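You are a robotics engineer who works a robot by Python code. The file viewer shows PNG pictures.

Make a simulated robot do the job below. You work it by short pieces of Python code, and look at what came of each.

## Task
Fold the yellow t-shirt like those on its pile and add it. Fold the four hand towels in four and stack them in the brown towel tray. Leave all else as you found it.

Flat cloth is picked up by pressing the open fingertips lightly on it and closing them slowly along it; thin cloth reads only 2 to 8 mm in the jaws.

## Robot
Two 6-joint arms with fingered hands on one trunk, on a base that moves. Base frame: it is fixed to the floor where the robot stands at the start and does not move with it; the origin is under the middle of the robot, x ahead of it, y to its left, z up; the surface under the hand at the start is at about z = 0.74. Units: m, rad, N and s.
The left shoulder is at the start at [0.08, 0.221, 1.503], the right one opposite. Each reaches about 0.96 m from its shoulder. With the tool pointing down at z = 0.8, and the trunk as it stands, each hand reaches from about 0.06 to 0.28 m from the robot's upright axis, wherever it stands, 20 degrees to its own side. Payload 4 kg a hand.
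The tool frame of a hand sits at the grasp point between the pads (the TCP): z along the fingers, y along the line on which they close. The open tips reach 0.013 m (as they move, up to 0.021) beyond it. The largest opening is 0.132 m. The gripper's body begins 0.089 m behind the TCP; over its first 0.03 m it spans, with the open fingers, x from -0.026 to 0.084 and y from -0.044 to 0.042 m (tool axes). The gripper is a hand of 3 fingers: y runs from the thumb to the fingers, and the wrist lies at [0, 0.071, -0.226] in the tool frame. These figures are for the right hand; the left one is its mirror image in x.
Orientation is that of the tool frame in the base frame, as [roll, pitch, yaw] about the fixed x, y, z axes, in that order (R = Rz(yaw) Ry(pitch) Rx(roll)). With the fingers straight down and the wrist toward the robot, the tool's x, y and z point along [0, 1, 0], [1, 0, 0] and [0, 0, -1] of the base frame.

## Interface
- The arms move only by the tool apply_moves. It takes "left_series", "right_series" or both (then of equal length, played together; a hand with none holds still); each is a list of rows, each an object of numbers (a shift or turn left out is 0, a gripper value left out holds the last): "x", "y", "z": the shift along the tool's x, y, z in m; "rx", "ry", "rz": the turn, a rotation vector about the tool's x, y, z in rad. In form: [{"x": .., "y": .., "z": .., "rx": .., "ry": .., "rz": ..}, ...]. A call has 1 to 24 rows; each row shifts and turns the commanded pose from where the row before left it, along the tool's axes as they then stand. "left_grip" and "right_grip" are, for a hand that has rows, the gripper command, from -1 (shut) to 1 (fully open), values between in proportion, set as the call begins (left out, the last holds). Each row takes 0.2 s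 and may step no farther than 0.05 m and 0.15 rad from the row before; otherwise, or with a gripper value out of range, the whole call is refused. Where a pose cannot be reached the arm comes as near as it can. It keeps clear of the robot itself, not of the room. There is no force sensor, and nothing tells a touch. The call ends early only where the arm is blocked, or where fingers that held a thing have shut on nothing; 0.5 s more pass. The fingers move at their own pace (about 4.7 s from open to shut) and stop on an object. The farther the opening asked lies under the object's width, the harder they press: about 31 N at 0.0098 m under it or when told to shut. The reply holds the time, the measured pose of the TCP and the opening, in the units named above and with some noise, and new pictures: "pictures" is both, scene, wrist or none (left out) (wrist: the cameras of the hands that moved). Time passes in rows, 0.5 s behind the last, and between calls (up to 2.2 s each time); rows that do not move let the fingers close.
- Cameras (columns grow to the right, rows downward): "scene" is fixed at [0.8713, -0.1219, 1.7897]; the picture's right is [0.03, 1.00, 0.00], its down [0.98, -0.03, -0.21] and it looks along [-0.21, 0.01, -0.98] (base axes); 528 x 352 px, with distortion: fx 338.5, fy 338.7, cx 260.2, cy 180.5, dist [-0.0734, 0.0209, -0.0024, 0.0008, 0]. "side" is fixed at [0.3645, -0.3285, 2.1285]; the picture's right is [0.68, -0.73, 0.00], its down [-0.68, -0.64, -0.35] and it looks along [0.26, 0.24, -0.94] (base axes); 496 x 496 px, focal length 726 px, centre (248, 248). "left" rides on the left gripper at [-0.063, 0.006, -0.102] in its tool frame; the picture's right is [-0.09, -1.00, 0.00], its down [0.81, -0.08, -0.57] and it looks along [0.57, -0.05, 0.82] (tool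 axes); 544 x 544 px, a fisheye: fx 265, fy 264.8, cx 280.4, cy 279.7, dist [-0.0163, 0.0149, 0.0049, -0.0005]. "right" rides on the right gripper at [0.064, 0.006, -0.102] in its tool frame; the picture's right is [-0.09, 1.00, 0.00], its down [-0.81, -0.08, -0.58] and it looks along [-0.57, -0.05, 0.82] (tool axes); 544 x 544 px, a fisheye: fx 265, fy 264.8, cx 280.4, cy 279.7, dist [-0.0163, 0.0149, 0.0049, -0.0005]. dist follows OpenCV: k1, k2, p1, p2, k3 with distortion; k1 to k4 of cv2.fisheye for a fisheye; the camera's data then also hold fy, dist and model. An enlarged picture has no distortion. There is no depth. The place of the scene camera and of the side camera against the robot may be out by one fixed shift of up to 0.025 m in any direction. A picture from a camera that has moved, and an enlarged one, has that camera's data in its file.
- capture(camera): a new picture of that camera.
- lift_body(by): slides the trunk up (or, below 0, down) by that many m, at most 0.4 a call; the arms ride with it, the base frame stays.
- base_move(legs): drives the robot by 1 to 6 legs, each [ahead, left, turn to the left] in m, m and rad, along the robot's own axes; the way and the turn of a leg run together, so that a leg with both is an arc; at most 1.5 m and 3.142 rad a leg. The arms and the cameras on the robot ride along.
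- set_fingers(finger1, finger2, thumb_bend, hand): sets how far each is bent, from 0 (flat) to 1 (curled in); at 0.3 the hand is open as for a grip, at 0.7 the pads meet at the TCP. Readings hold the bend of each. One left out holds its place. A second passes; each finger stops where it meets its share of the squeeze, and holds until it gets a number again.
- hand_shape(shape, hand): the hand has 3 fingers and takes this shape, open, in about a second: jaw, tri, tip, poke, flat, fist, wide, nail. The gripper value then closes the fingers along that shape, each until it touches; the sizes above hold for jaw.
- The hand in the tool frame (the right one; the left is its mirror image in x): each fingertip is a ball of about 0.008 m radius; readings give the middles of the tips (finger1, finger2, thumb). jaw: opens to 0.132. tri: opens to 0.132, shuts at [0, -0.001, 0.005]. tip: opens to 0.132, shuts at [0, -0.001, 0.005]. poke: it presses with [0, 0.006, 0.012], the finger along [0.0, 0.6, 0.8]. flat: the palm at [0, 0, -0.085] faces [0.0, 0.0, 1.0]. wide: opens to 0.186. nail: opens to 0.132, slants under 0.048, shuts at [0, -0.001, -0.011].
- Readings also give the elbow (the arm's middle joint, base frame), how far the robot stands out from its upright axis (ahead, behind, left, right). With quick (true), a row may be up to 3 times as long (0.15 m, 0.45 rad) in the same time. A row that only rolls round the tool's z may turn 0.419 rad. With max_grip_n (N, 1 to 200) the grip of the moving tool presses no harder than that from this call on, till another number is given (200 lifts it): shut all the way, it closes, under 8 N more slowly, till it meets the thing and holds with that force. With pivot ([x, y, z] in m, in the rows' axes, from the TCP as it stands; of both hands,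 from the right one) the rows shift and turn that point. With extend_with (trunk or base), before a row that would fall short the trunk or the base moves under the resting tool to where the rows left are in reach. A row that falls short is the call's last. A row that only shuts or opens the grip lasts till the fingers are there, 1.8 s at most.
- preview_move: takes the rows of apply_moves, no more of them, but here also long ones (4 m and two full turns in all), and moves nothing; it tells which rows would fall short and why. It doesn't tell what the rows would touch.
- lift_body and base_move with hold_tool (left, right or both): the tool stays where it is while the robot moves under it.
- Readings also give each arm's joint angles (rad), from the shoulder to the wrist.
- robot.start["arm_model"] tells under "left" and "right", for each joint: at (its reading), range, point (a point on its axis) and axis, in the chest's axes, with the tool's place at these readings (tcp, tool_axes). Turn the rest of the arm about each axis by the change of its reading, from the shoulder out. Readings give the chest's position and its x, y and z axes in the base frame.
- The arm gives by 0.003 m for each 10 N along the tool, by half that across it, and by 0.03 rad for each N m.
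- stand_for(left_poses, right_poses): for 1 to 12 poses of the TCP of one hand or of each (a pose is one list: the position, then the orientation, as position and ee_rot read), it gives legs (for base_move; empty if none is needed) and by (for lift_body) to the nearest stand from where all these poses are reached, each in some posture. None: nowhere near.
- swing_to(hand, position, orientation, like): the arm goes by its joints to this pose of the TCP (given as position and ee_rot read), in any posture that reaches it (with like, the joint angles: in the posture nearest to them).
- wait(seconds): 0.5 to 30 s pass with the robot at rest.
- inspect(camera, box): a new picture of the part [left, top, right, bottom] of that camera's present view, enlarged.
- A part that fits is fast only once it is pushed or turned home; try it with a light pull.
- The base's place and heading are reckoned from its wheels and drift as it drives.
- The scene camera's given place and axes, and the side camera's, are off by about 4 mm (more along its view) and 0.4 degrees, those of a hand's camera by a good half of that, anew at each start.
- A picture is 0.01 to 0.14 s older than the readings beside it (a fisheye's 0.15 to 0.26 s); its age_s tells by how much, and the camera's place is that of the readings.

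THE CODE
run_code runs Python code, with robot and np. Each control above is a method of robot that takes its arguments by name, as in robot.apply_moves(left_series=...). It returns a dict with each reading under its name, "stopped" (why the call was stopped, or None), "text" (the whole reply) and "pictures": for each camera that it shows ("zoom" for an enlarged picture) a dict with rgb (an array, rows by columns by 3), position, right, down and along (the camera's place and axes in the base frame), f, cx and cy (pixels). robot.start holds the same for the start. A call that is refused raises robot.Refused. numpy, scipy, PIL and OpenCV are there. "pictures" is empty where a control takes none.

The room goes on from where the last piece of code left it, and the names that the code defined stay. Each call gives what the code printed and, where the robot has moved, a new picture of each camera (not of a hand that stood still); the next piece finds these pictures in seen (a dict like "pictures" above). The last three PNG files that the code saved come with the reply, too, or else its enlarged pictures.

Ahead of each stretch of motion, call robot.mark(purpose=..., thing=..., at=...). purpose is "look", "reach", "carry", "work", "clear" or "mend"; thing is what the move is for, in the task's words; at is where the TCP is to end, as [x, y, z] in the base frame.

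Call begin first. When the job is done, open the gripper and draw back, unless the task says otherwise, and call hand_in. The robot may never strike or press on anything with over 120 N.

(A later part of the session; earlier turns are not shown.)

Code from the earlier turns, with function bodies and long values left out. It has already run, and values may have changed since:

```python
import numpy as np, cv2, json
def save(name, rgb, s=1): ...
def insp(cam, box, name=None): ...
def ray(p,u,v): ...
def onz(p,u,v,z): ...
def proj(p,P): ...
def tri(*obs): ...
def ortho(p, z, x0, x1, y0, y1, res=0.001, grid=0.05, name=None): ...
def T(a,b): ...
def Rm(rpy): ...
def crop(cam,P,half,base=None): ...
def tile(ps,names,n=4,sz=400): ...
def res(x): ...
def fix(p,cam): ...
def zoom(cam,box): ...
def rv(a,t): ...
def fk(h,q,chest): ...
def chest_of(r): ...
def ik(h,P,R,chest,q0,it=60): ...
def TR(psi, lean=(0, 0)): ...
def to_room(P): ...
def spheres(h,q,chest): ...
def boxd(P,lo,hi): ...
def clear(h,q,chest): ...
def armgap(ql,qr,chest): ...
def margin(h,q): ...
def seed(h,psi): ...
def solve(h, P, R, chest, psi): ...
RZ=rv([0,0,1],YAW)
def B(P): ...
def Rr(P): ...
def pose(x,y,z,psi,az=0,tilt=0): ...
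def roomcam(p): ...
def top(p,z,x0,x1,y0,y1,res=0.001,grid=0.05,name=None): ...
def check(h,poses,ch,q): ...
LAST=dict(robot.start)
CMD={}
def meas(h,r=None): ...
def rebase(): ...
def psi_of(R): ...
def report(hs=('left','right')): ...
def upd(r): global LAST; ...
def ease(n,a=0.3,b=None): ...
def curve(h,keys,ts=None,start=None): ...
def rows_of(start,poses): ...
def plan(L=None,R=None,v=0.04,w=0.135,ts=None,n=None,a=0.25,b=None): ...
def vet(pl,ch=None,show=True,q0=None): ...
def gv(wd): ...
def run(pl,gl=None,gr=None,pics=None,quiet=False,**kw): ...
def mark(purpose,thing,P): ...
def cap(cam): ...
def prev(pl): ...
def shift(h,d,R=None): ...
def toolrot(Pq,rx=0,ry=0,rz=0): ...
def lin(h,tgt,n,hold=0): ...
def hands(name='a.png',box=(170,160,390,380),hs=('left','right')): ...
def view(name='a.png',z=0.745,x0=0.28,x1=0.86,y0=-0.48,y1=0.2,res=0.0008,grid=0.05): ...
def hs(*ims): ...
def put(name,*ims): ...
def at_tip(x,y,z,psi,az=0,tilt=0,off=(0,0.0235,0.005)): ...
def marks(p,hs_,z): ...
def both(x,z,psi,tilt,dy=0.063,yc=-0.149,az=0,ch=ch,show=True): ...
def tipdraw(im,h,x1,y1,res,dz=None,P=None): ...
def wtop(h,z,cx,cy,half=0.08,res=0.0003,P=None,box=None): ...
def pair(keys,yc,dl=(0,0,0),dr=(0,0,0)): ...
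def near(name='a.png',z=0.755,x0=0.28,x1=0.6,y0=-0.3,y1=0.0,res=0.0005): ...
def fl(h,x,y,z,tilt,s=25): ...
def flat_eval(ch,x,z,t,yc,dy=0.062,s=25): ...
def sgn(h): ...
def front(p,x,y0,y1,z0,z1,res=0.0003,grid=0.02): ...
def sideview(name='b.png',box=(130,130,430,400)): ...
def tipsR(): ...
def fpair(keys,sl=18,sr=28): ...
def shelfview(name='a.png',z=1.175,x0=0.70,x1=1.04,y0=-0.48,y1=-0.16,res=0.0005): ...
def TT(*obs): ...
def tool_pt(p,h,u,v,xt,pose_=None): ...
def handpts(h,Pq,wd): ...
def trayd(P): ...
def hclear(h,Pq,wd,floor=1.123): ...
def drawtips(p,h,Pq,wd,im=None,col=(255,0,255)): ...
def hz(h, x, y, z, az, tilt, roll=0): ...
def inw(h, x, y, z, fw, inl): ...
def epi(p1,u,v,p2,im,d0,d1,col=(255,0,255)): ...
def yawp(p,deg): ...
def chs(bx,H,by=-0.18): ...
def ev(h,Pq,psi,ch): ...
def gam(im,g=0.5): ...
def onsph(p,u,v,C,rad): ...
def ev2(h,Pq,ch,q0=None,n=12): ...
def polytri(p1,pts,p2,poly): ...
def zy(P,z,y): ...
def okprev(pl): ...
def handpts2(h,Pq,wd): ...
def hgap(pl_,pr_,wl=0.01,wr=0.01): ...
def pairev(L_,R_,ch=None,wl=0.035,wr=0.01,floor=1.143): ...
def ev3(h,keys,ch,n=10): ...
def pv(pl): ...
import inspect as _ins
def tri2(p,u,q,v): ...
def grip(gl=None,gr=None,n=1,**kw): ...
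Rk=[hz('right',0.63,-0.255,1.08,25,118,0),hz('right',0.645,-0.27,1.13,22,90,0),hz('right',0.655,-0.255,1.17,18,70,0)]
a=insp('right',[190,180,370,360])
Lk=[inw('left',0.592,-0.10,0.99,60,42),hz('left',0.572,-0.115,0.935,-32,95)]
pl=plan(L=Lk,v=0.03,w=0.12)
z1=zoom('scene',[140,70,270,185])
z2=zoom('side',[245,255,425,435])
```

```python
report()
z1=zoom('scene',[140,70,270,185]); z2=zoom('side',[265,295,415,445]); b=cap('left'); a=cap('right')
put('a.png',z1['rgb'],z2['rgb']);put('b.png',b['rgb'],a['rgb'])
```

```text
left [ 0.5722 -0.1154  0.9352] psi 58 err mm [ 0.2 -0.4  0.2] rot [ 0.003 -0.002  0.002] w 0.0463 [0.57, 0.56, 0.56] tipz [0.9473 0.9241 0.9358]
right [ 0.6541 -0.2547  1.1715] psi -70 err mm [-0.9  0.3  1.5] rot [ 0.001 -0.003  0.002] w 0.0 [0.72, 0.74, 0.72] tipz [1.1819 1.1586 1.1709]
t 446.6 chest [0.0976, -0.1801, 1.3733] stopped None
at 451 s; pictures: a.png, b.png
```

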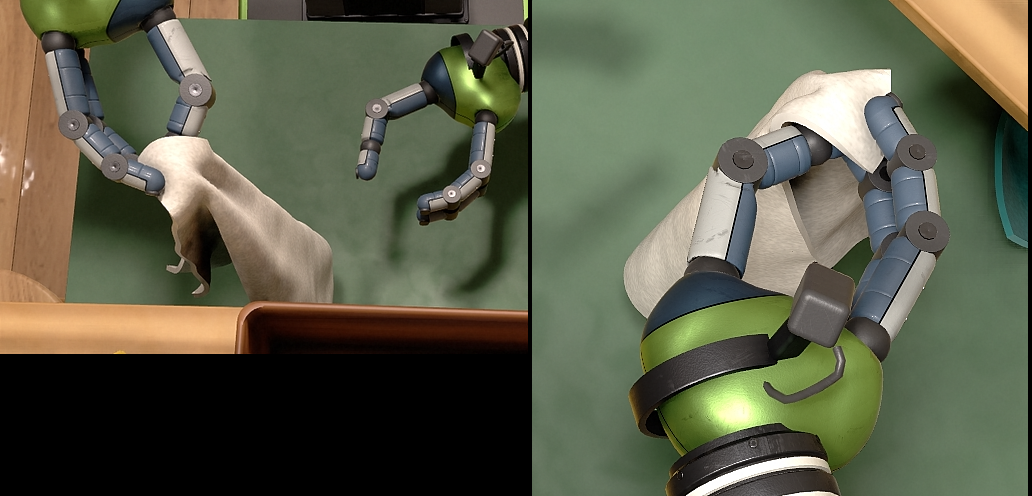

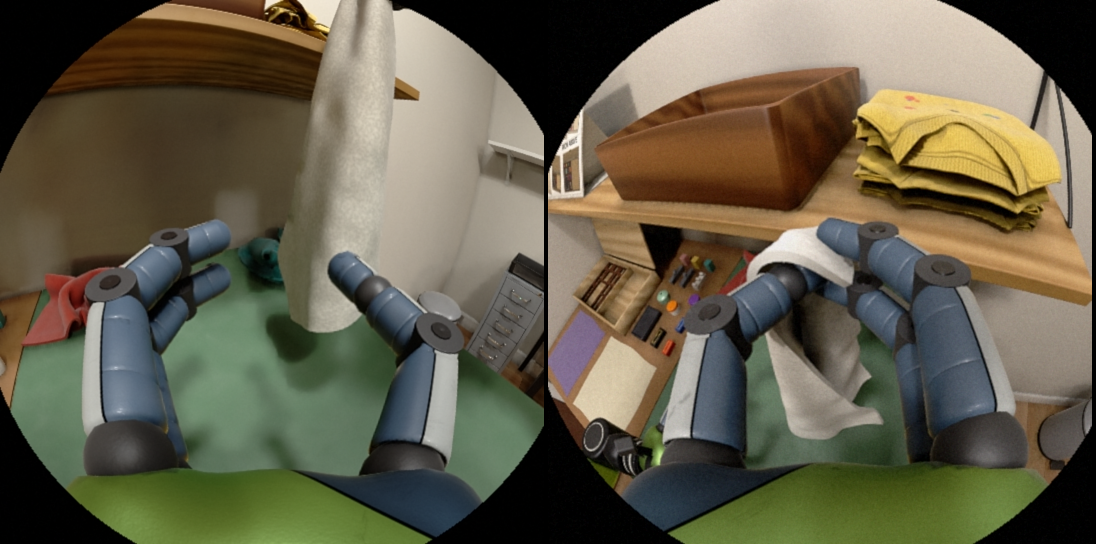

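```python
a=insp('right',[190,270,370,450]); z1=zoom('scene',[160,105,230,175]); b=insp('left',[230,150,450,370])
put('a.png',gam(a['rgb'],0.7),gam(z1['rgb'],0.7));put('b.png',gam(b['rgb'],0.8))
```

```text
at 454 s; pictures: a.png, b.png
```

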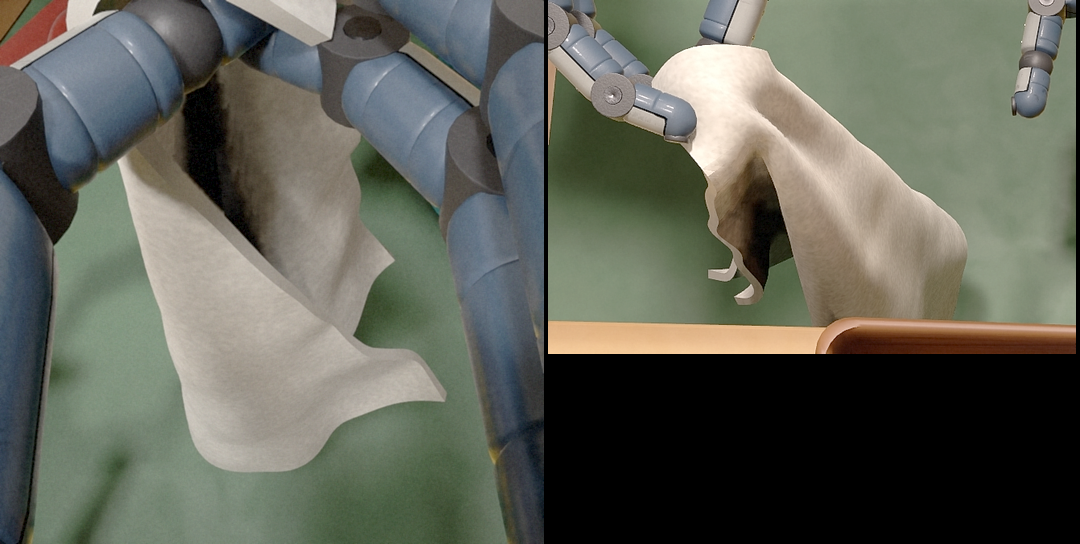

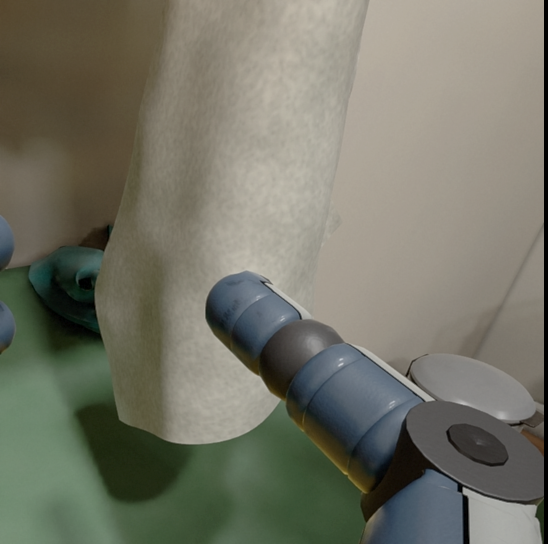

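```python
for n,v in {'near':(445,401),'far':(394,261)}.items():
    for k,u in {'s1':(161,274),'s2':(188,299)}.items():
        X,e=tri2(z1,u,a,v);print(n,k,np.round(X,3),round(e,4),'dist',round(np.linalg.norm(X-np.array([0.654,-0.255,1.175])),3))
C0=np.array([0.654,-0.255,1.175])
for rad in(0.385,0.395):print(onsph(b,118,420,C0,rad))
```

```text
near s1 [ 0.649 -0.316  0.905] 0.0032 dist 0.277
near s2 [ 0.654 -0.314  0.868] 0.0128 dist 0.313
far s1 [ 0.673 -0.285  1.002] 0.006 dist 0.176
far s2 [ 0.68  -0.281  0.978] 0.0016 dist 0.201
[array([0.3944, 0.0147, 1.0853]), array([ 0.669 , -0.1964,  0.7948])]
[array([0.3842, 0.0225, 1.0959]), array([ 0.6791, -0.2042,  0.7841])]
at 454 s; pictures: none, as the robot has not moved
```

```python
ch=chest_of(LAST)
for z in(1.28,1.33):
  for y in(-0.24,-0.18):
    for az,tilt,roll in[(20,74,0),(20,90,0),(10,95,0),(30,85,0),(20,85,30)]:
        print(z,y,az,tilt,roll,ev3('right',[hz('right',0.66,y,z,az,tilt,roll)],ch,n=5))
for z in(0.87,0.92,0.96):
  for az,tilt,roll in[(-74,126,90),(-40,122,50),(-10,120,10),(10,120,0)]:
    p_=hz('left',0.66,-0.17,z,az,tilt,roll)
    print(z,az,tilt,roll,ev3('left',[p_],ch,n=8),np.round(-(RZ.T@p_[1])[:,1],2),pv(plan(L=[p_]))[:60])
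```

```text
1.28 -0.24 20 74 0 e0.000 m0.04 (path 0.04) c0.146 q[ 2.53  1.   -1.62  1.49]
1.28 -0.24 20 90 0 e0.000 m0.05 (path 0.05) c0.142 q[ 2.51  1.09 -1.3   1.11]
1.28 -0.24 10 95 0 e0.000 m0.02 (path 0.02) c0.138 q[ 2.54  0.84 -1.07  1.08]
1.28 -0.24 30 85 0 e0.000 m0.12 (path 0.11) c0.142 q[ 2.44  1.3  -1.5   1.16]
1.28 -0.24 20 85 30 e0.000 m0.05 (path 0.05) c0.140 q[ 2.51  1.14 -1.    1.49]
1.28 -0.18 20 74 0 e0.000 m0.06 (path 0.06) c0.123 q[ 2.51  0.81 -1.56  1.52]
1.28 -0.18 20 90 0 e0.000 m0.07 (path 0.07) c0.118 q[ 2.49  0.89 -1.21  1.16]
1.28 -0.18 10 95 0 e0.000 m0.07 (path 0.06) c0.120 q[ 2.5   0.61 -0.98  1.18]
1.28 -0.18 30 85 0 e0.000 m0.13 (path 0.11) c0.114 q[ 2.44  1.12 -1.42  1.19]
1.28 -0.18 20 85 30 e0.000 m0.08 (path 0.08) c0.116 q[ 2.48  0.92 -0.89  1.56]
1.33 -0.24 20 74 0 e0.000 m0.03 (path 0.03) c0.173 q[ 2.53  1.01 -1.71  1.64]
1.33 -0.24 20 90 0 e0.000 m0.02 (path 0.02) c0.165 q[ 2.55  1.05 -1.4   1.28]
1.33 -0.24 10 95 0 e0.016 m0.00 (path 0.00) c0.149 q[ 2.57  0.77 -1.21  1.24]
1.33 -0.24 30 85 0 e0.000 m0.10 (path 0.08) c0.166 q[ 2.47  1.29 -1.55  1.32]
1.33 -0.24 20 85 30 e0.000 m0.01 (path 0.01) c0.161 q[ 2.56  1.04 -1.09  1.69]
1.33 -0.18 20 74 0 e0.000 m0.06 (path 0.04) c0.153 q[ 2.51  0.81 -1.68  1.64]
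1.33 -0.18 20 90 0 e0.000 m0.04 (path 0.04) c0.144 q[ 2.53  0.84 -1.33  1.31]
1.33 -0.18 10 95 0 e0.000 m0.02 (path 0.02) c0.144 q[ 2.55  0.55 -1.15  1.3 ]
1.33 -0.18 30 85 0 e0.000 m0.10 (path 0.08) c0.142 q[ 2.46  1.11 -1.49  1.34]
1.33 -0.18 20 85 30 e0.000 m0.04 (path 0.04) c0.140 q[ 2.53  0.82 -1.02  1.74]
0.87 -74 126 90 e0.000 m0.30 (path 0.30) c-0.011 q[ 0.33  1.72 -1.31 -2.34] [ 0.16 -0.57 -0.81] ok
0.87 -40 122 50 e0.000 m0.88 (path 0.73) c-0.011 q[ 0.92  1.88 -1.08 -1.61] [-0.1  -0.75 -0.65] ok
0.87 -10 120 10 e0.000 m0.31 (path 0.31) c-0.032 q[ 0.83  2.56 -1.06 -1.56] [-0.09 -0.98 -0.15] ok
0.87 10 120 0 e0.100 m0.00 (path 0.00) c-0.043 q[ 0.62  2.86 -1.15 -1.91] [ 0.17 -0.98 -0.  ] left hand would fall short: row 7, 8, 9 (row 7: joint 4 at i
0.92 -74 126 90 e0.000 m0.73 (path 0.68) c0.035 q[ 0.89  1.63 -1.28 -2.  ] [ 0.16 -0.57 -0.81] ok
0.92 -40 122 50 e0.000 m0.98 (path 0.73) c0.037 q[ 1.2   1.78 -1.03 -1.4 ] [-0.1  -0.75 -0.65] ok
0.92 -10 120 10 e0.000 m0.39 (path 0.39) c0.016 q[ 1.15  2.47 -0.89 -1.42] [-0.09 -0.98 -0.15] ok
0.92 10 120 0 e0.096 m0.00 (path 0.00) c0.005 q[ 1.01  2.86 -0.9  -1.91] [ 0.17 -0.98 -0.  ] left hand would fall short: row 7, 8 (row 7: joint 4 at its 
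0.96 -74 126 90 e0.000 m0.74 (path 0.68) c0.074 q[ 1.11  1.58 -1.27 -1.83] [ 0.16 -0.57 -0.81] ok
0.96 -40 122 50 e0.000 m1.00 (path 0.73) c0.076 q[ 1.38  1.7  -1.01 -1.25] [-0.1  -0.75 -0.65] ok
0.96 -10 120 10 e0.000 m0.47 (path 0.47) c0.054 q[ 1.34  2.4  -0.79 -1.3 ] [-0.09 -0.98 -0.15] ok
0.96 10 120 0 e0.093 m0.00 (path 0.00) c0.045 q[ 1.23  2.86 -0.75 -1.91] [ 0.17 -0.98 -0.  ] left hand would fall short: row 8 (row 8: joint 4 at its end
at 458 s; pictures: scene, side
```

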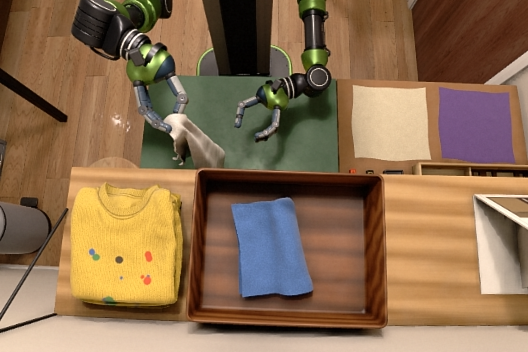

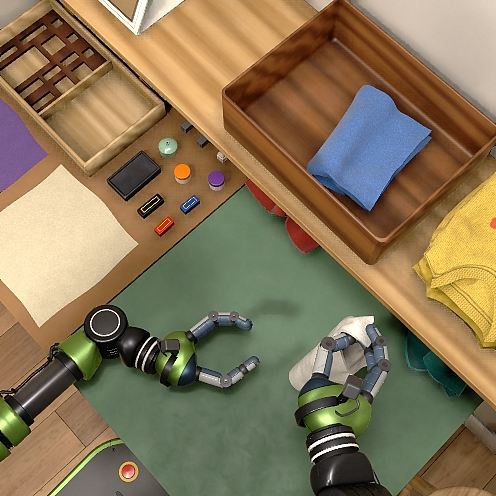

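```python
Rk=[hz('right',0.648,-0.215,1.335,25,76,0)]
Lk=[hz('left',0.615,-0.10,0.905,-48,120,55)]
pl=plan(L=Lk,R=Rk,n=14,a=0.5);vet(pl);assert okprev(pl)
mark('mend','white hand towel corner',Lk[-1][0])
r=run(pl,gl=0.045)
```

```text
left N 14 maxerr 0.000@2 margin 0.66@6 clear 0.033 table @13 q [ 0.08 -0.05  1.26  1.58 -1.34 -1.4 ]
right N 14 maxerr 0.000@2 margin 0.03@9 clear 0.107 shelf @0 q [-0.01  0.47  2.54  1.07 -1.69  1.61]
armgap 0.265@0
left [ 0.616  -0.1006  0.905 ] psi 78 err mm [ 1.  -0.6  0. ] rot [-0.005 -0.001 -0.   ] w 0.0463 [0.57, 0.56, 0.56] tipz [0.9348 0.9238 0.8843]
right [ 0.6468 -0.2141  1.3367] psi -65 err mm [-1.2  0.9  1.7] rot [-0.002  0.001 -0.004] w 0.0 [0.72, 0.74, 0.72] tipz [1.3474 1.3237 1.3361]
t 461.6 chest [0.0988, -0.18, 1.3733] stopped None
at 462 s; pictures: scene, right, left, side
```

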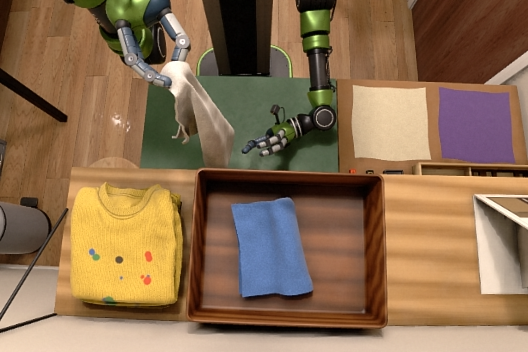

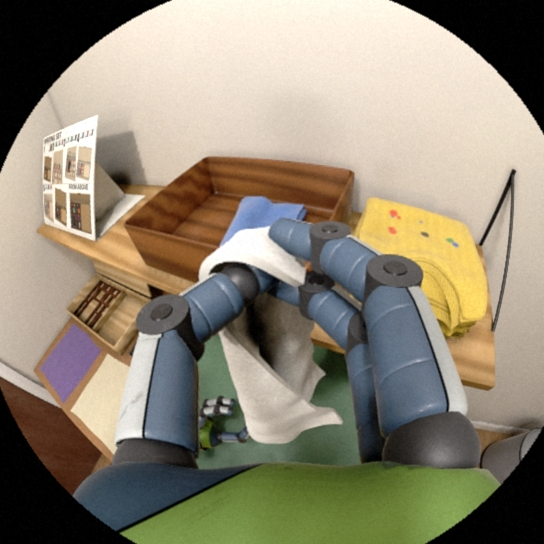

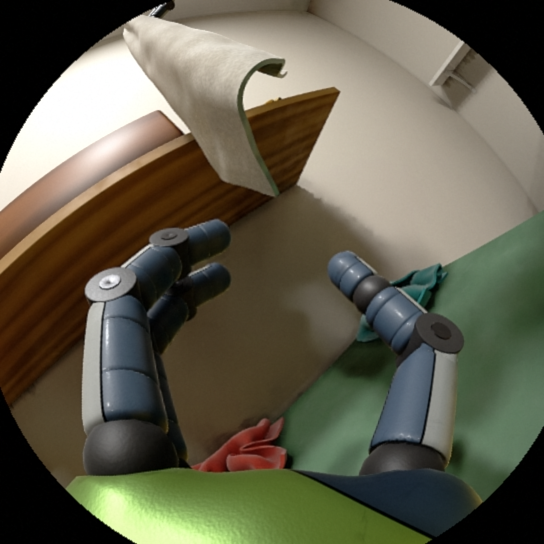

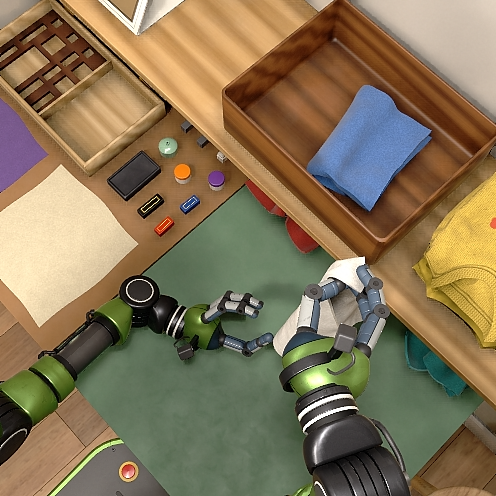

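```python
b=cap('left'); z1=zoom('scene',[170,100,270,175]); z2=zoom('side',[235,265,385,415])
put('a.png',gam(z1['rgb'],0.8),z2['rgb']);put('b.png',gam(b['rgb'],0.8))
```

```text
at 462 s; pictures: a.png, b.png
```

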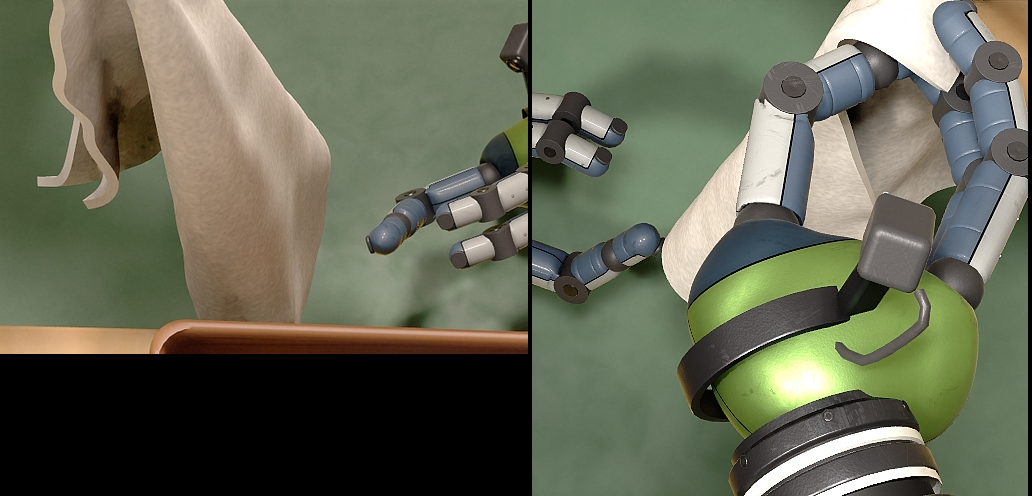

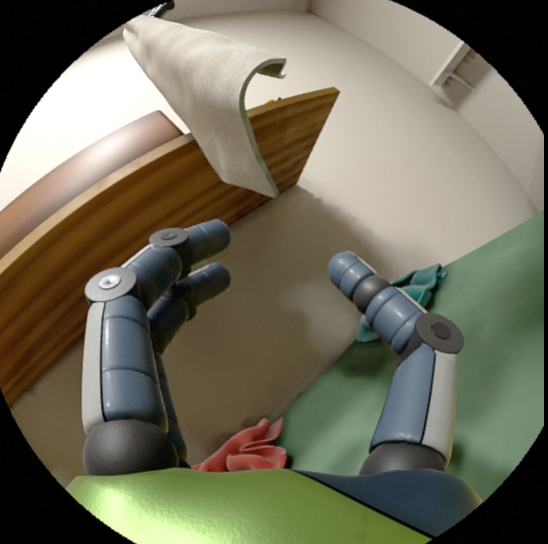

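```python
C0=np.array([0.647,-0.214,1.340])
bz=insp('left',[190,90,330,230]);put('a.png',gam(bz['rgb'],0.8))
for rad in(0.37,0.38,0.39):print(rad,onsph(b,278,195,C0,rad))
o,d=ray(b,278,195);o=Rr(o);d=Rr(d);d/=np.linalg.norm(d);print(o,d)
for t in(0.13,0.15,0.17,0.19,0.21):
    X=o+t*d;print(t,np.round(X,3),round(np.linalg.norm(X-C0),3),np.round(proj(z1,B(X))[0]))
for uv in[(222,182),(243,95),(262,62),(284,66)]:
    o,d=ray(b,*uv);o=Rr(o);d=Rr(d);d/=np.linalg.norm(d);print(uv,[np.round(o+t*d,3) for t in(0.13,0.17,0.21)])
```

```text
0.37 [array([ 0.7158, -0.194 ,  0.977 ]), array([ 0.8335, -0.2739,  1.0261])]
0.38 [array([ 0.6849, -0.173 ,  0.9641]), array([ 0.8644, -0.2948,  1.039 ])]
0.39 [array([ 0.6617, -0.1573,  0.9544]), array([ 0.8876, -0.3106,  1.0487])]
[ 0.5073 -0.0524  0.89  ] [ 0.7821 -0.5309  0.3263]
0.13 [ 0.609 -0.121  0.932] 0.42 [390. 206.]
0.15 [ 0.625 -0.132  0.939] 0.41 [369. 229.]
0.17 [ 0.64  -0.143  0.945] 0.401 [348. 253.]
0.19 [ 0.656 -0.153  0.952] 0.393 [327. 277.]
0.21 [ 0.671 -0.164  0.959] 0.386 [305. 302.]
(222, 182) [array([ 0.608, -0.104,  0.954]), array([ 0.639, -0.119,  0.973]), array([ 0.671, -0.135,  0.993])]
(243, 95) [array([ 0.576, -0.126,  0.972]), array([ 0.597, -0.148,  0.998]), array([ 0.618, -0.171,  1.023])]
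(262, 62) [array([ 0.561, -0.135,  0.975]), array([ 0.578, -0.161,  1.001]), array([ 0.594, -0.186,  1.027])]
(284, 66) [array([ 0.561, -0.142,  0.967]), array([ 0.577, -0.17 ,  0.991]), array([ 0.594, -0.197,  1.015])]
at 462 s; pictures: a.png
```

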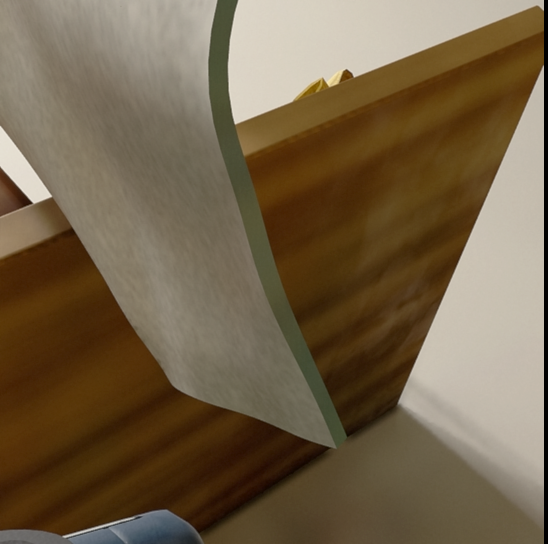

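```python
ch=chest_of(LAST)
for az,tilt,roll in[(-74,126,90),(-60,128,70),(-50,132,55),(-45,138,48),(-60,136,65)]:
    p_=hz('left',0.685,-0.176,0.98,az,tilt,roll);R=RZ.T@p_[1]
    pre=(p_[0]-0.035*p_[1][:,2]+B([0,0,-0.012])-B([0,0,0]),p_[1])
    print(az,tilt,roll,ev3('left',[pre],ch,n=8),'y',np.round(R[:,1],2),'z',np.round(R[:,2],2),pv(plan(L=[pre,p_]))[:60])
```

```text
-74 126 90 e0.000 m0.69 (path 0.67) c0.062 q[ 0.97  1.58 -1.32 -1.9 ] y [-0.16  0.57  0.81] z [ 0.22 -0.78  0.59] ok
-60 128 70 e0.000 m0.73 (path 0.68) c0.050 q[ 1.06  1.67 -1.28 -1.65] y [0.01 0.67 0.74] z [ 0.39 -0.68  0.62] ok
-50 132 55 e0.000 m0.72 (path 0.68) c0.028 q[ 0.99  1.84 -1.28 -1.61] y [0.09 0.79 0.61] z [ 0.48 -0.57  0.67] ok
-45 138 48 e0.000 m0.66 (path 0.66) c0.003 q[ 0.8   2.02 -1.35 -1.73] y [0.08 0.86 0.5 ] z [ 0.47 -0.47  0.74] ok
-60 136 65 e0.000 m0.60 (path 0.60) c0.017 q[ 0.76  1.84 -1.4  -1.83] y [0.04 0.78 0.63] z [ 0.35 -0.6   0.72] ok
at 462 s; pictures: scene, side
```

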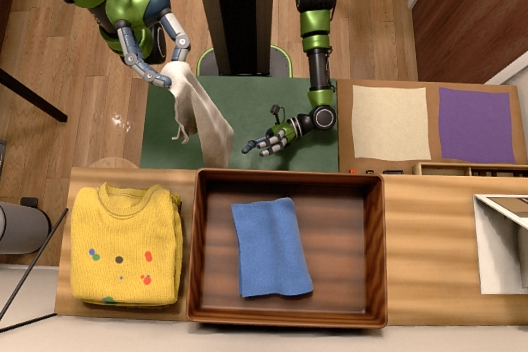

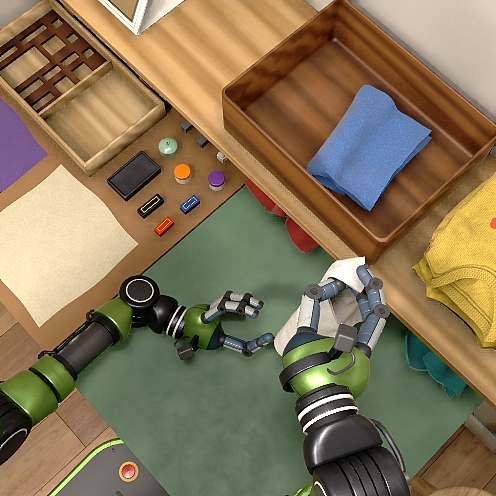

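```python
b0=bz
pre=hz('left',0.676,-0.148,0.945,-58,130,66)
pl=plan(L=[pre],n=4);vet(pl);assert okprev(pl)
mark('mend','white hand towel corner',pre[0])
r=run(pl)
bz=insp('left',[180,130,380,330]);put('a.png',gam(bz['rgb'],0.7))
```

```text
left N 4 maxerr 0.000@2 margin 0.68@0 clear 0.033 table @0 q [-0.05  0.2   0.98  1.73 -1.31 -1.67]
armgap 0.282@3
left [ 0.6769 -0.1485  0.9453] psi 88 err mm [ 0.9 -0.5  0.3] rot [ 0.003 -0.002  0.003] w 0.0463 [0.57, 0.56, 0.56] tipz [0.9734 0.9669 0.9252]
t 463.3 chest [0.0991, -0.1801, 1.3733] stopped None
at 464 s; pictures: scene, left, side, a.png
```

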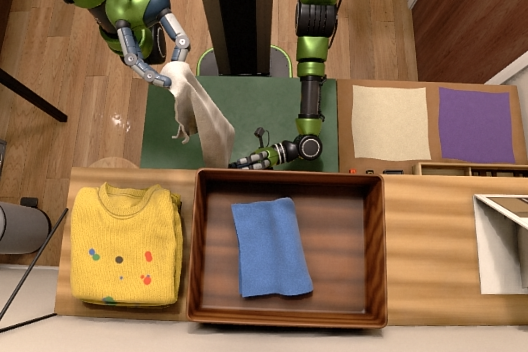

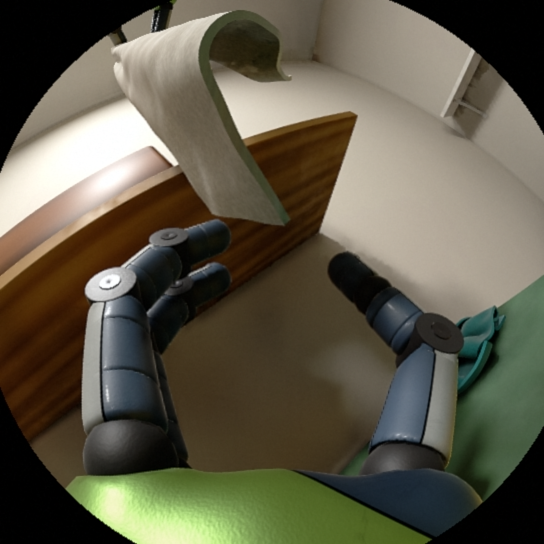

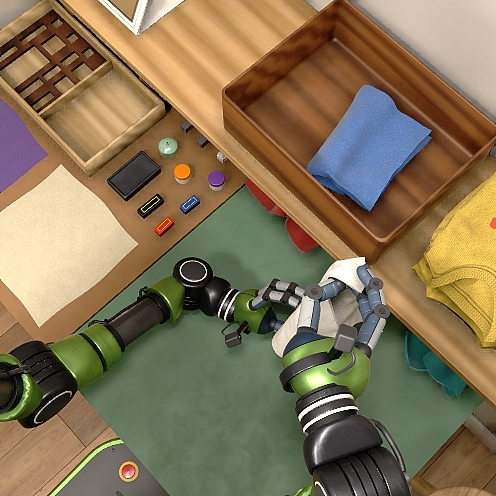

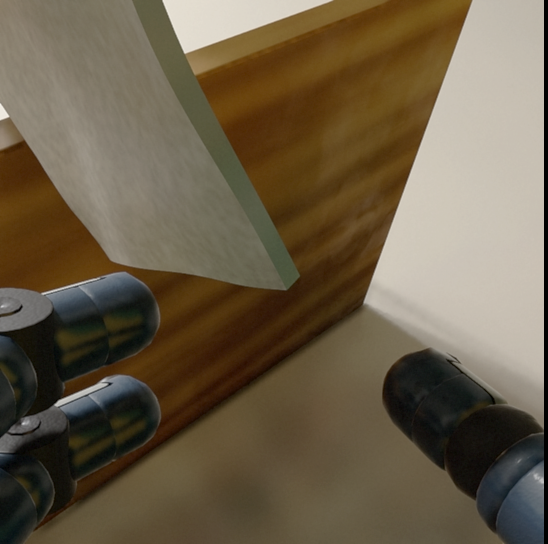

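```python
XA,e=tri2(b0,(341,443),bz,(294,283));print('A',np.round(XA,4),e, np.linalg.norm(XA-C0))
XK,e=tri2(b0,(175,388),bz,(112,260));print('kink',np.round(XK,4),e)
b1=cap('left')
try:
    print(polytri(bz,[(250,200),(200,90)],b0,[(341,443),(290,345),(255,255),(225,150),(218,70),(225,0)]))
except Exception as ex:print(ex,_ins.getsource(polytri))
P,R=CMD['left'];print('tool A',np.round(R.T@(B(XA)-P),4),'kink',np.round(R.T@(B(XK)-P),4))
```

```text
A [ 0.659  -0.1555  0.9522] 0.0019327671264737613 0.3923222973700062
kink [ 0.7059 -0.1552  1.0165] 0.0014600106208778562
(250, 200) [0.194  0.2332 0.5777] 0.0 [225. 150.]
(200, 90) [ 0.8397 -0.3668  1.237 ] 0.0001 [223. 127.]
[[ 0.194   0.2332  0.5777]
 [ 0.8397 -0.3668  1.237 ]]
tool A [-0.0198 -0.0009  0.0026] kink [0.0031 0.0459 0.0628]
at 464 s; pictures: none, as the robot has not moved
```

```python
G=hz('left',0.655,-0.154,0.9725,-56,132,62)
pl=plan(L=[G],n=3);assert okprev(pl)
mark('mend','white hand towel corner',G[0])
r=run(pl,gl=0.034)
bz=insp('left',[180,150,380,350]);put('a.png',gam(bz['rgb'],0.7))
```

```text
left [ 0.6557 -0.1544  0.9732] psi 86 err mm [ 0.7 -0.4  0.7] rot [-0.001 -0.006 -0.001] w 0.033 [0.6, 0.6, 0.6] tipz [0.9966 0.9881 0.9584]
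t 465.3 chest [0.0991, -0.1802, 1.3733] stopped None
at 465 s; pictures: scene, left, side, a.png
```

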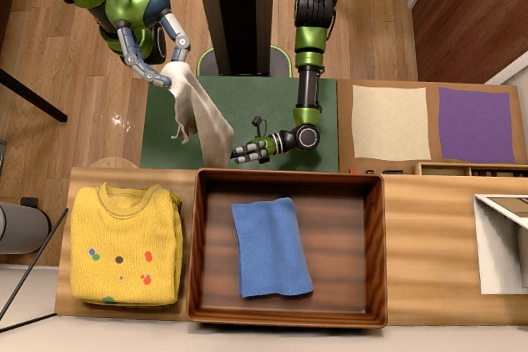

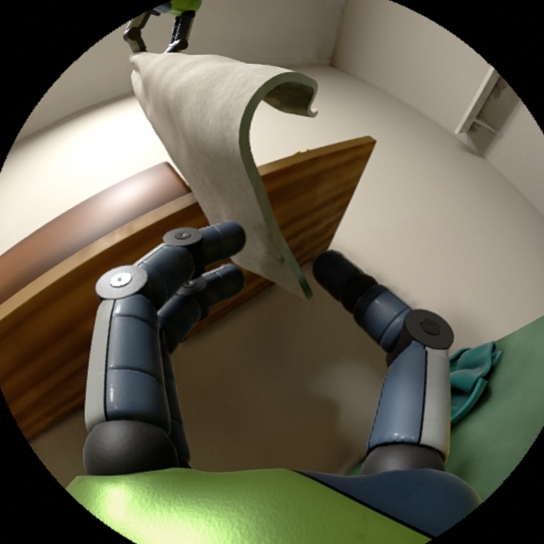

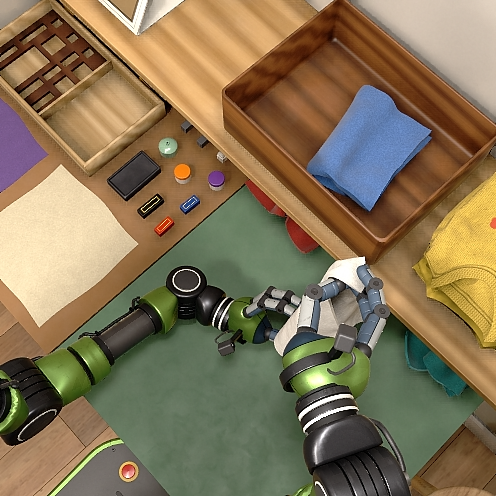

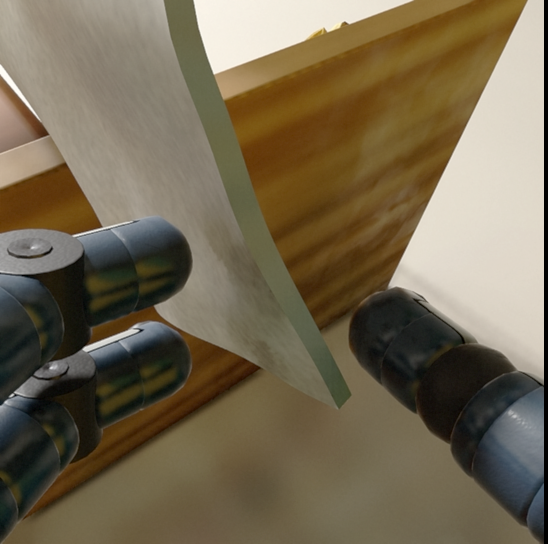

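```python
r=grip(gl=0.0)
bz=insp('left',[180,150,380,350]);put('a.png',gam(bz['rgb'],0.7))
```

```text
left [ 0.6554 -0.1544  0.9732] psi 86 err mm [ 0.4 -0.4  0.7] rot [-0.001 -0.006 -0.001] w 0.0 [0.71, 0.7, 0.7] tipz [0.9845 0.9763 0.9722]
t 467.6 chest [0.0991, -0.1802, 1.3733] stopped None
at 468 s; pictures: scene, left, side, a.png
```

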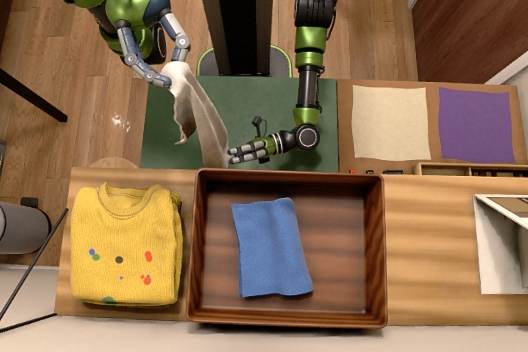

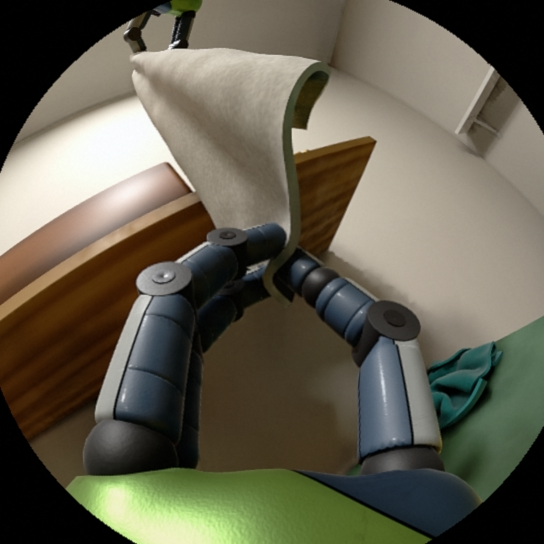

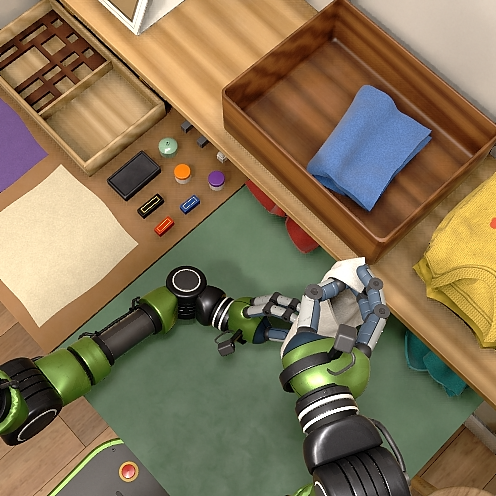

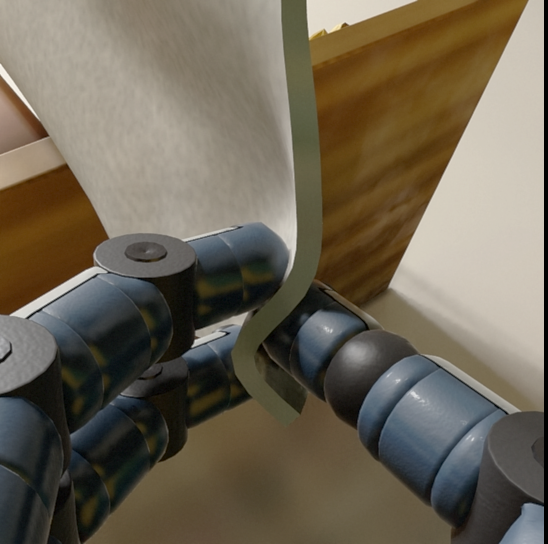

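```python
Lk=[hz('left',0.645,-0.095,1.02,-56,108,40),hz('left',0.645,-0.07,1.10,-55,85,15),hz('left',0.65,-0.09,1.175,-53,62,-5)]
Rk=[hz('right',0.645,-0.27,1.22,28,78,0),hz('right',0.635,-0.29,1.06,36,85,0),hz('right',0.625,-0.205,0.915,45,95,0)]
pl=plan(L=Lk,R=Rk,ts=[1,2,3.2],a=0.35);Q=vet(pl);print(pv(pl))
print([hgap(a_,b_,0.01,0.01) for a_,b_ in zip(pl['left'],pl['right'])])
print([round(float(np.linalg.norm(a_[0]-b_[0])),3) for a_,b_ in zip(pl['left'],pl['right'])])
```

```text
left N 22 maxerr 0.000@1 margin 0.03@14 clear 0.060 table @0 q [ 0.1   0.37  2.08  1.55 -1.97  1.22]
right N 22 maxerr 0.000@20 margin 0.02@1 clear 0.085 table @21 q [ 0.12 -0.12  1.5   1.64 -1.57 -0.25]
armgap 0.231@11
ok
[0.325, 0.321, 0.314, 0.305, 0.292, 0.277, 0.257, 0.235, 0.212, 0.193, 0.178, 0.177, 0.185, 0.195, 0.206, 0.218, 0.229, 0.238, 0.244, 0.249, 0.251, 0.252]
[0.366, 0.362, 0.355, 0.344, 0.331, 0.315, 0.295, 0.273, 0.25, 0.229, 0.218, 0.218, 0.226, 0.235, 0.244, 0.253, 0.261, 0.269, 0.276, 0.281, 0.284, 0.285]
at 468 s; pictures: scene, side
```

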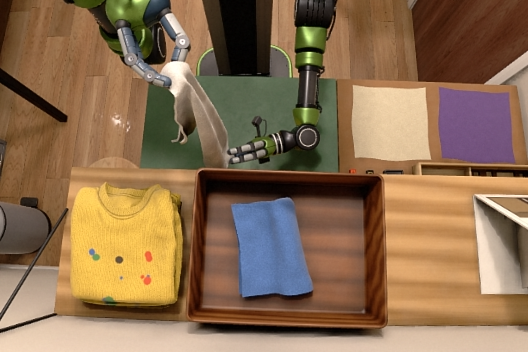

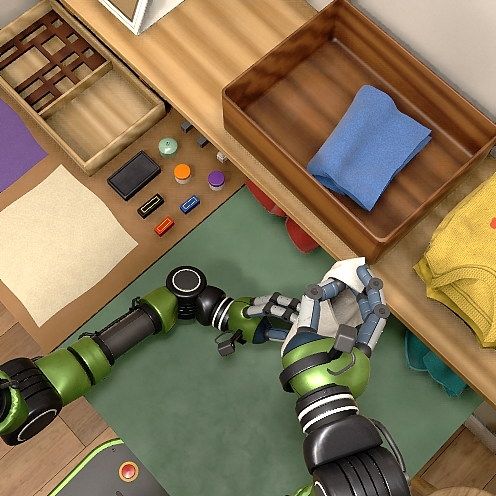

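```python
Lk=[hz('left',0.645,-0.095,1.02,-54,108,32),hz('left',0.645,-0.07,1.10,-52,85,3),hz('left',0.65,-0.09,1.175,-52,62,-12)]
pl=plan(L=Lk,R=Rk,ts=[1,2,3.2],a=0.35);Q=vet(pl);assert okprev(pl)
mark('mend','white hand towel',Lk[-1][0])
r=run(pl)
z1=zoom('scene',[170,70,300,175]); z2=zoom('side',[195,215,375,395])
put('a.png',gam(z1['rgb'],0.8),z2['rgb'])
```

```text
left N 24 maxerr 0.000@20 margin 0.12@23 clear 0.059 table @0 q [ 0.11  0.34  2.1   1.56 -1.88  1.31]
right N 24 maxerr 0.000@21 margin 0.02@2 clear 0.085 table @23 q [ 0.12 -0.12  1.5   1.64 -1.57 -0.25]
armgap 0.227@12
left [ 0.6497 -0.0898  1.1751] psi 43 err mm [-0.3  0.2  0.1] rot [-0.003 -0.007 -0.003] w 0.0 [0.71, 0.7, 0.7] tipz [1.1823 1.1613 1.1736]
right [ 0.6246 -0.2044  0.9171] psi -45 err mm [-0.4  0.6  2.1] rot [-0.005  0.003  0.001] w 0.0 [0.72, 0.74, 0.72] tipz [0.9298 0.9058 0.9172]
t 473.6 chest [0.0986, -0.18, 1.3733] stopped None
at 474 s; pictures: scene, right, left, side, a.png
```

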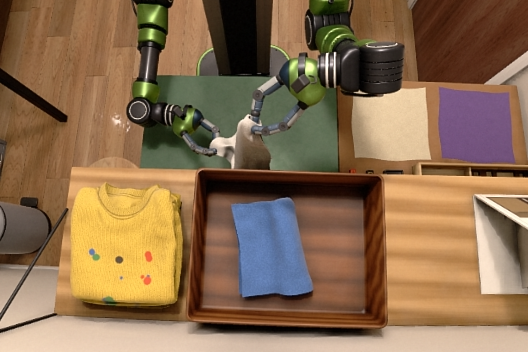

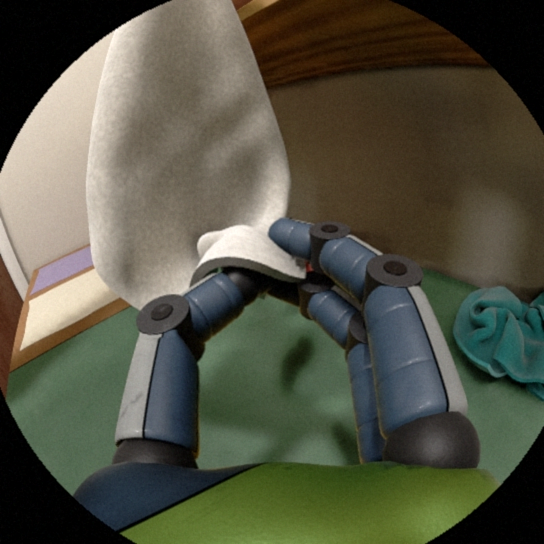

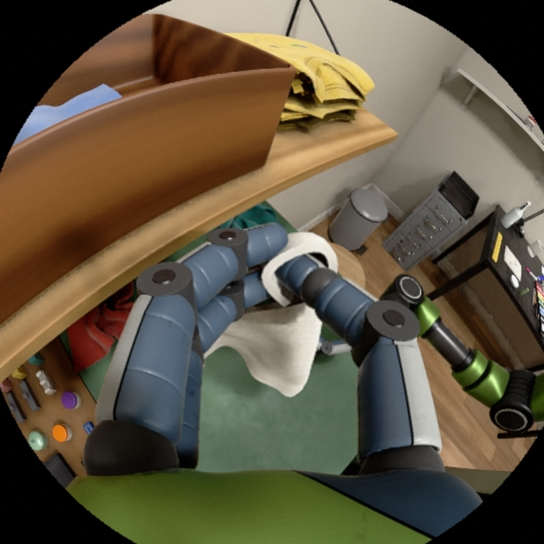

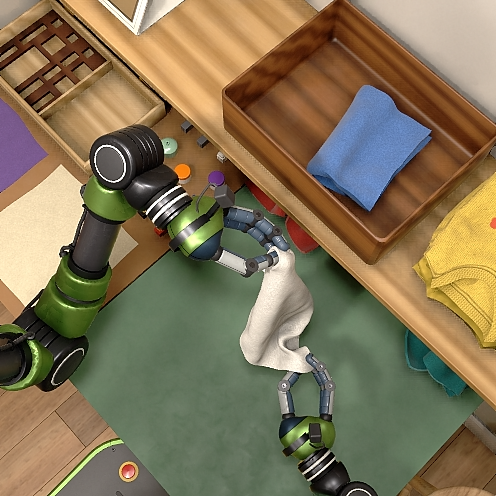

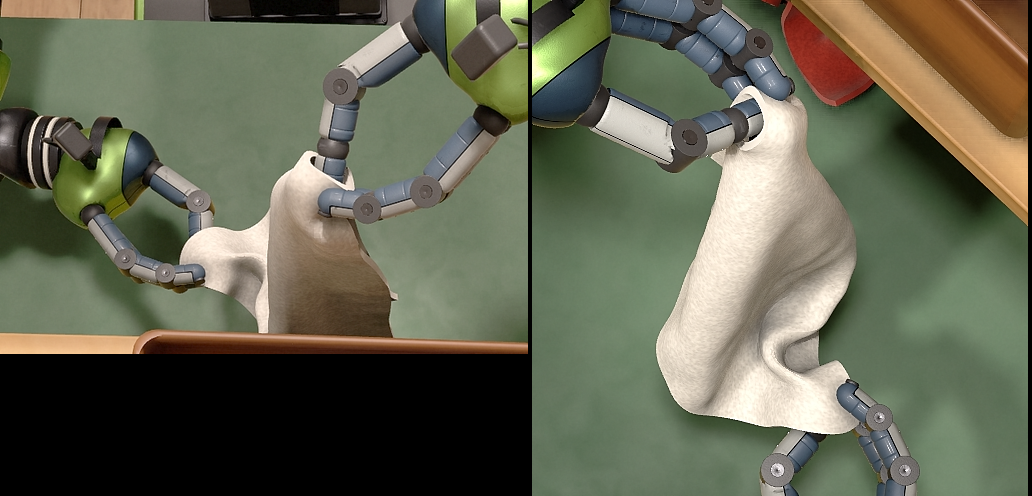

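```python
ch=chest_of(LAST)
for y in(-0.12,-0.2):
  for az,tilt,roll in[(-10,62,-12),(5,62,-12),(20,62,-12),(0,50,-30),(-20,45,-50),(-30,40,-70),(35,65,0)]:
    p_=hz('left',0.665,y,1.175,az,tilt,roll);th=-(RZ.T@p_[1])[:,1]
    print(y,az,tilt,roll,ev3('left',[p_],ch,n=6),'thumb az %d'%np.degrees(np.arctan2(th[1],th[0])),round(th[2],2),pv(plan(L=[p_]))[:50])
for az,tilt,roll in[(15,100,0),(0,100,0),(-10,105,0),(10,115,-30)]:
    p_=hz('right',0.585,-0.19,0.93,az,tilt,roll)
    print(az,tilt,roll,ev3('right',[p_],ch,n=6),pv(plan(R=[p_]))[:50])
```

```text
-0.12 -10 62 -12 e0.000 m0.15 (path 0.15) c0.099 q[ 2.41  0.66 -1.34  1.68] thumb az -94 0.18 ok
-0.12 5 62 -12 e0.000 m0.14 (path 0.13) c0.105 q[ 2.42  0.22 -1.23  1.92] thumb az -79 0.18 ok
-0.12 20 62 -12 e0.000 m0.21 (path 0.12) c0.096 q[ 2.36 -0.22 -1.22  2.17] thumb az -64 0.18 ok
-0.12 0 50 -30 e0.000 m0.15 (path 0.14) c0.095 q[ 2.41  0.26 -1.32  2.26] thumb az -69 0.38 ok
-0.12 -20 45 -50 e0.000 m0.19 (path 0.19) c0.090 q[ 2.38  0.6  -1.33  2.37] thumb az -69 0.54 ok
-0.12 -30 40 -70 e0.000 m0.21 (path 0.21) c0.080 q[ 2.35  0.6  -1.35  2.63] thumb az -55 0.6 ok
-0.12 35 65 0 e0.000 m0.32 (path 0.12) c0.087 q[ 2.24 -0.53 -1.34  2.19] thumb az -55 0.0 ok
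-0.2 -10 62 -12 e0.000 m0.23 (path 0.22) c0.099 q[ 2.33  0.44 -1.25  1.79] thumb az -94 0.18 ok
-0.2 5 62 -12 e0.000 m0.26 (path 0.18) c0.106 q[ 2.3   0.   -1.18  2.04] thumb az -79 0.18 ok
-0.2 20 62 -12 e0.000 m0.36 (path 0.17) c0.107 q[ 2.21 -0.41 -1.2   2.3 ] thumb az -64 0.18 ok
-0.2 0 50 -30 e0.000 m0.26 (path 0.20) c0.099 q[ 2.3   0.05 -1.26  2.36] thumb az -69 0.38 ok
-0.2 -20 45 -50 e0.000 m0.26 (path 0.24) c0.091 q[ 2.31  0.39 -1.25  2.46] thumb az -69 0.54 ok
-0.2 -30 40 -70 e0.000 m0.28 (path 0.26) c0.080 q[ 2.29  0.39 -1.27  2.72] thumb az -55 0.6 ok
-0.2 35 65 0 e0.000 m0.50 (path 0.15) c0.101 q[ 2.06 -0.67 -1.34  2.31] thumb az -55 0.0 ok
15 100 0 e0.000 m0.75 (path 0.56) c0.083 q[ 1.72  2.11 -0.71 -0.69] ok
0 100 0 e0.050 m0.00 (path 0.00) c0.093 q[ 1.71  2.86 -0.39 -1.56] ok
-10 105 0 e0.286 m0.00 (path 0.00) c0.024 q[ 1.43  2.86 -0.74 -2.21] right hand would fall short: row 8, 9 (row 8: join
10 115 -30 e0.000 m0.38 (path 0.38) c0.064 q[ 1.62  2.49 -0.44 -1.62] ok
at 477 s; pictures: scene, side
```

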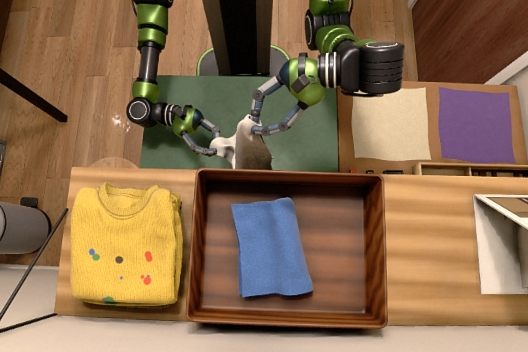

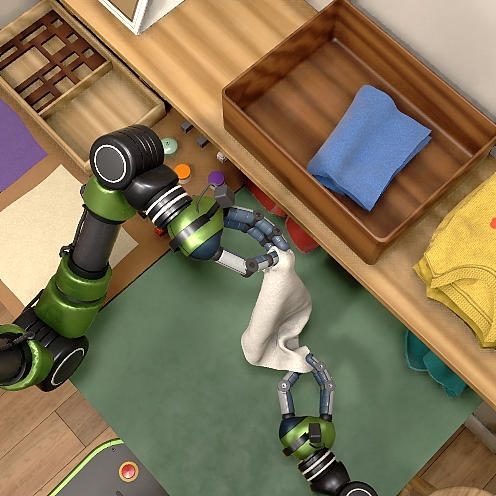

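```python
Lk=[hz('left',0.66,-0.135,1.19,20,62,-12)]
Rk=[hz('right',0.622,-0.207,0.913,44,95,0),hz('right',0.565,-0.225,0.925,25,100,0)]
pl=plan(L=Lk,n=16,a=0.5)
pl['right']=[CMD['right']]*3+plan(R=Rk,n=13,a=0.4)['right']
print(len(pl['left']),len(pl['right']))
Q=vet(pl);assert okprev(pl)
mark('mend','white hand towel',Rk[-1][0])
r=run(pl,gr=0.045)
```

```text
18 16
left N 18 maxerr 0.000@16 margin 0.11@10 clear 0.079 trayF @0 q [-0.66  0.21  2.36 -0.26 -1.27  2.19]
right N 18 maxerr 0.000@6 margin 0.44@0 clear 0.074 table @10 q [ 0.01 -0.42  1.71  1.85 -1.17 -0.48]
armgap 0.193@15
Traceback (most recent call last):
  File "code240", line 6, in <module>
    Q=vet(pl);assert okprev(pl)
                     ~~~~~~^^^^
  File "code173", line 6, in okprev
    r=robot.preview_move(**{h+'_series':rows_of(CMD[h],[pl[h][i] for i in idx]) for h in pl});ok=r['text'].startswith('every row')
                                                        ~~~~~^^^
IndexError: list index out of range
at 477 s; pictures: none, as the robot has not moved
```

```python
a=cap('right'); b=cap('left'); z1=zoom('scene',[180,80,300,175]); z2=zoom('side',[215,235,375,395])
put('a.png',gam(z1['rgb'],0.8),z2['rgb']);put('b.png',gam(a['rgb'],0.8),b['rgb'])
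```

```text
at 477 s; pictures: a.png, b.png
```

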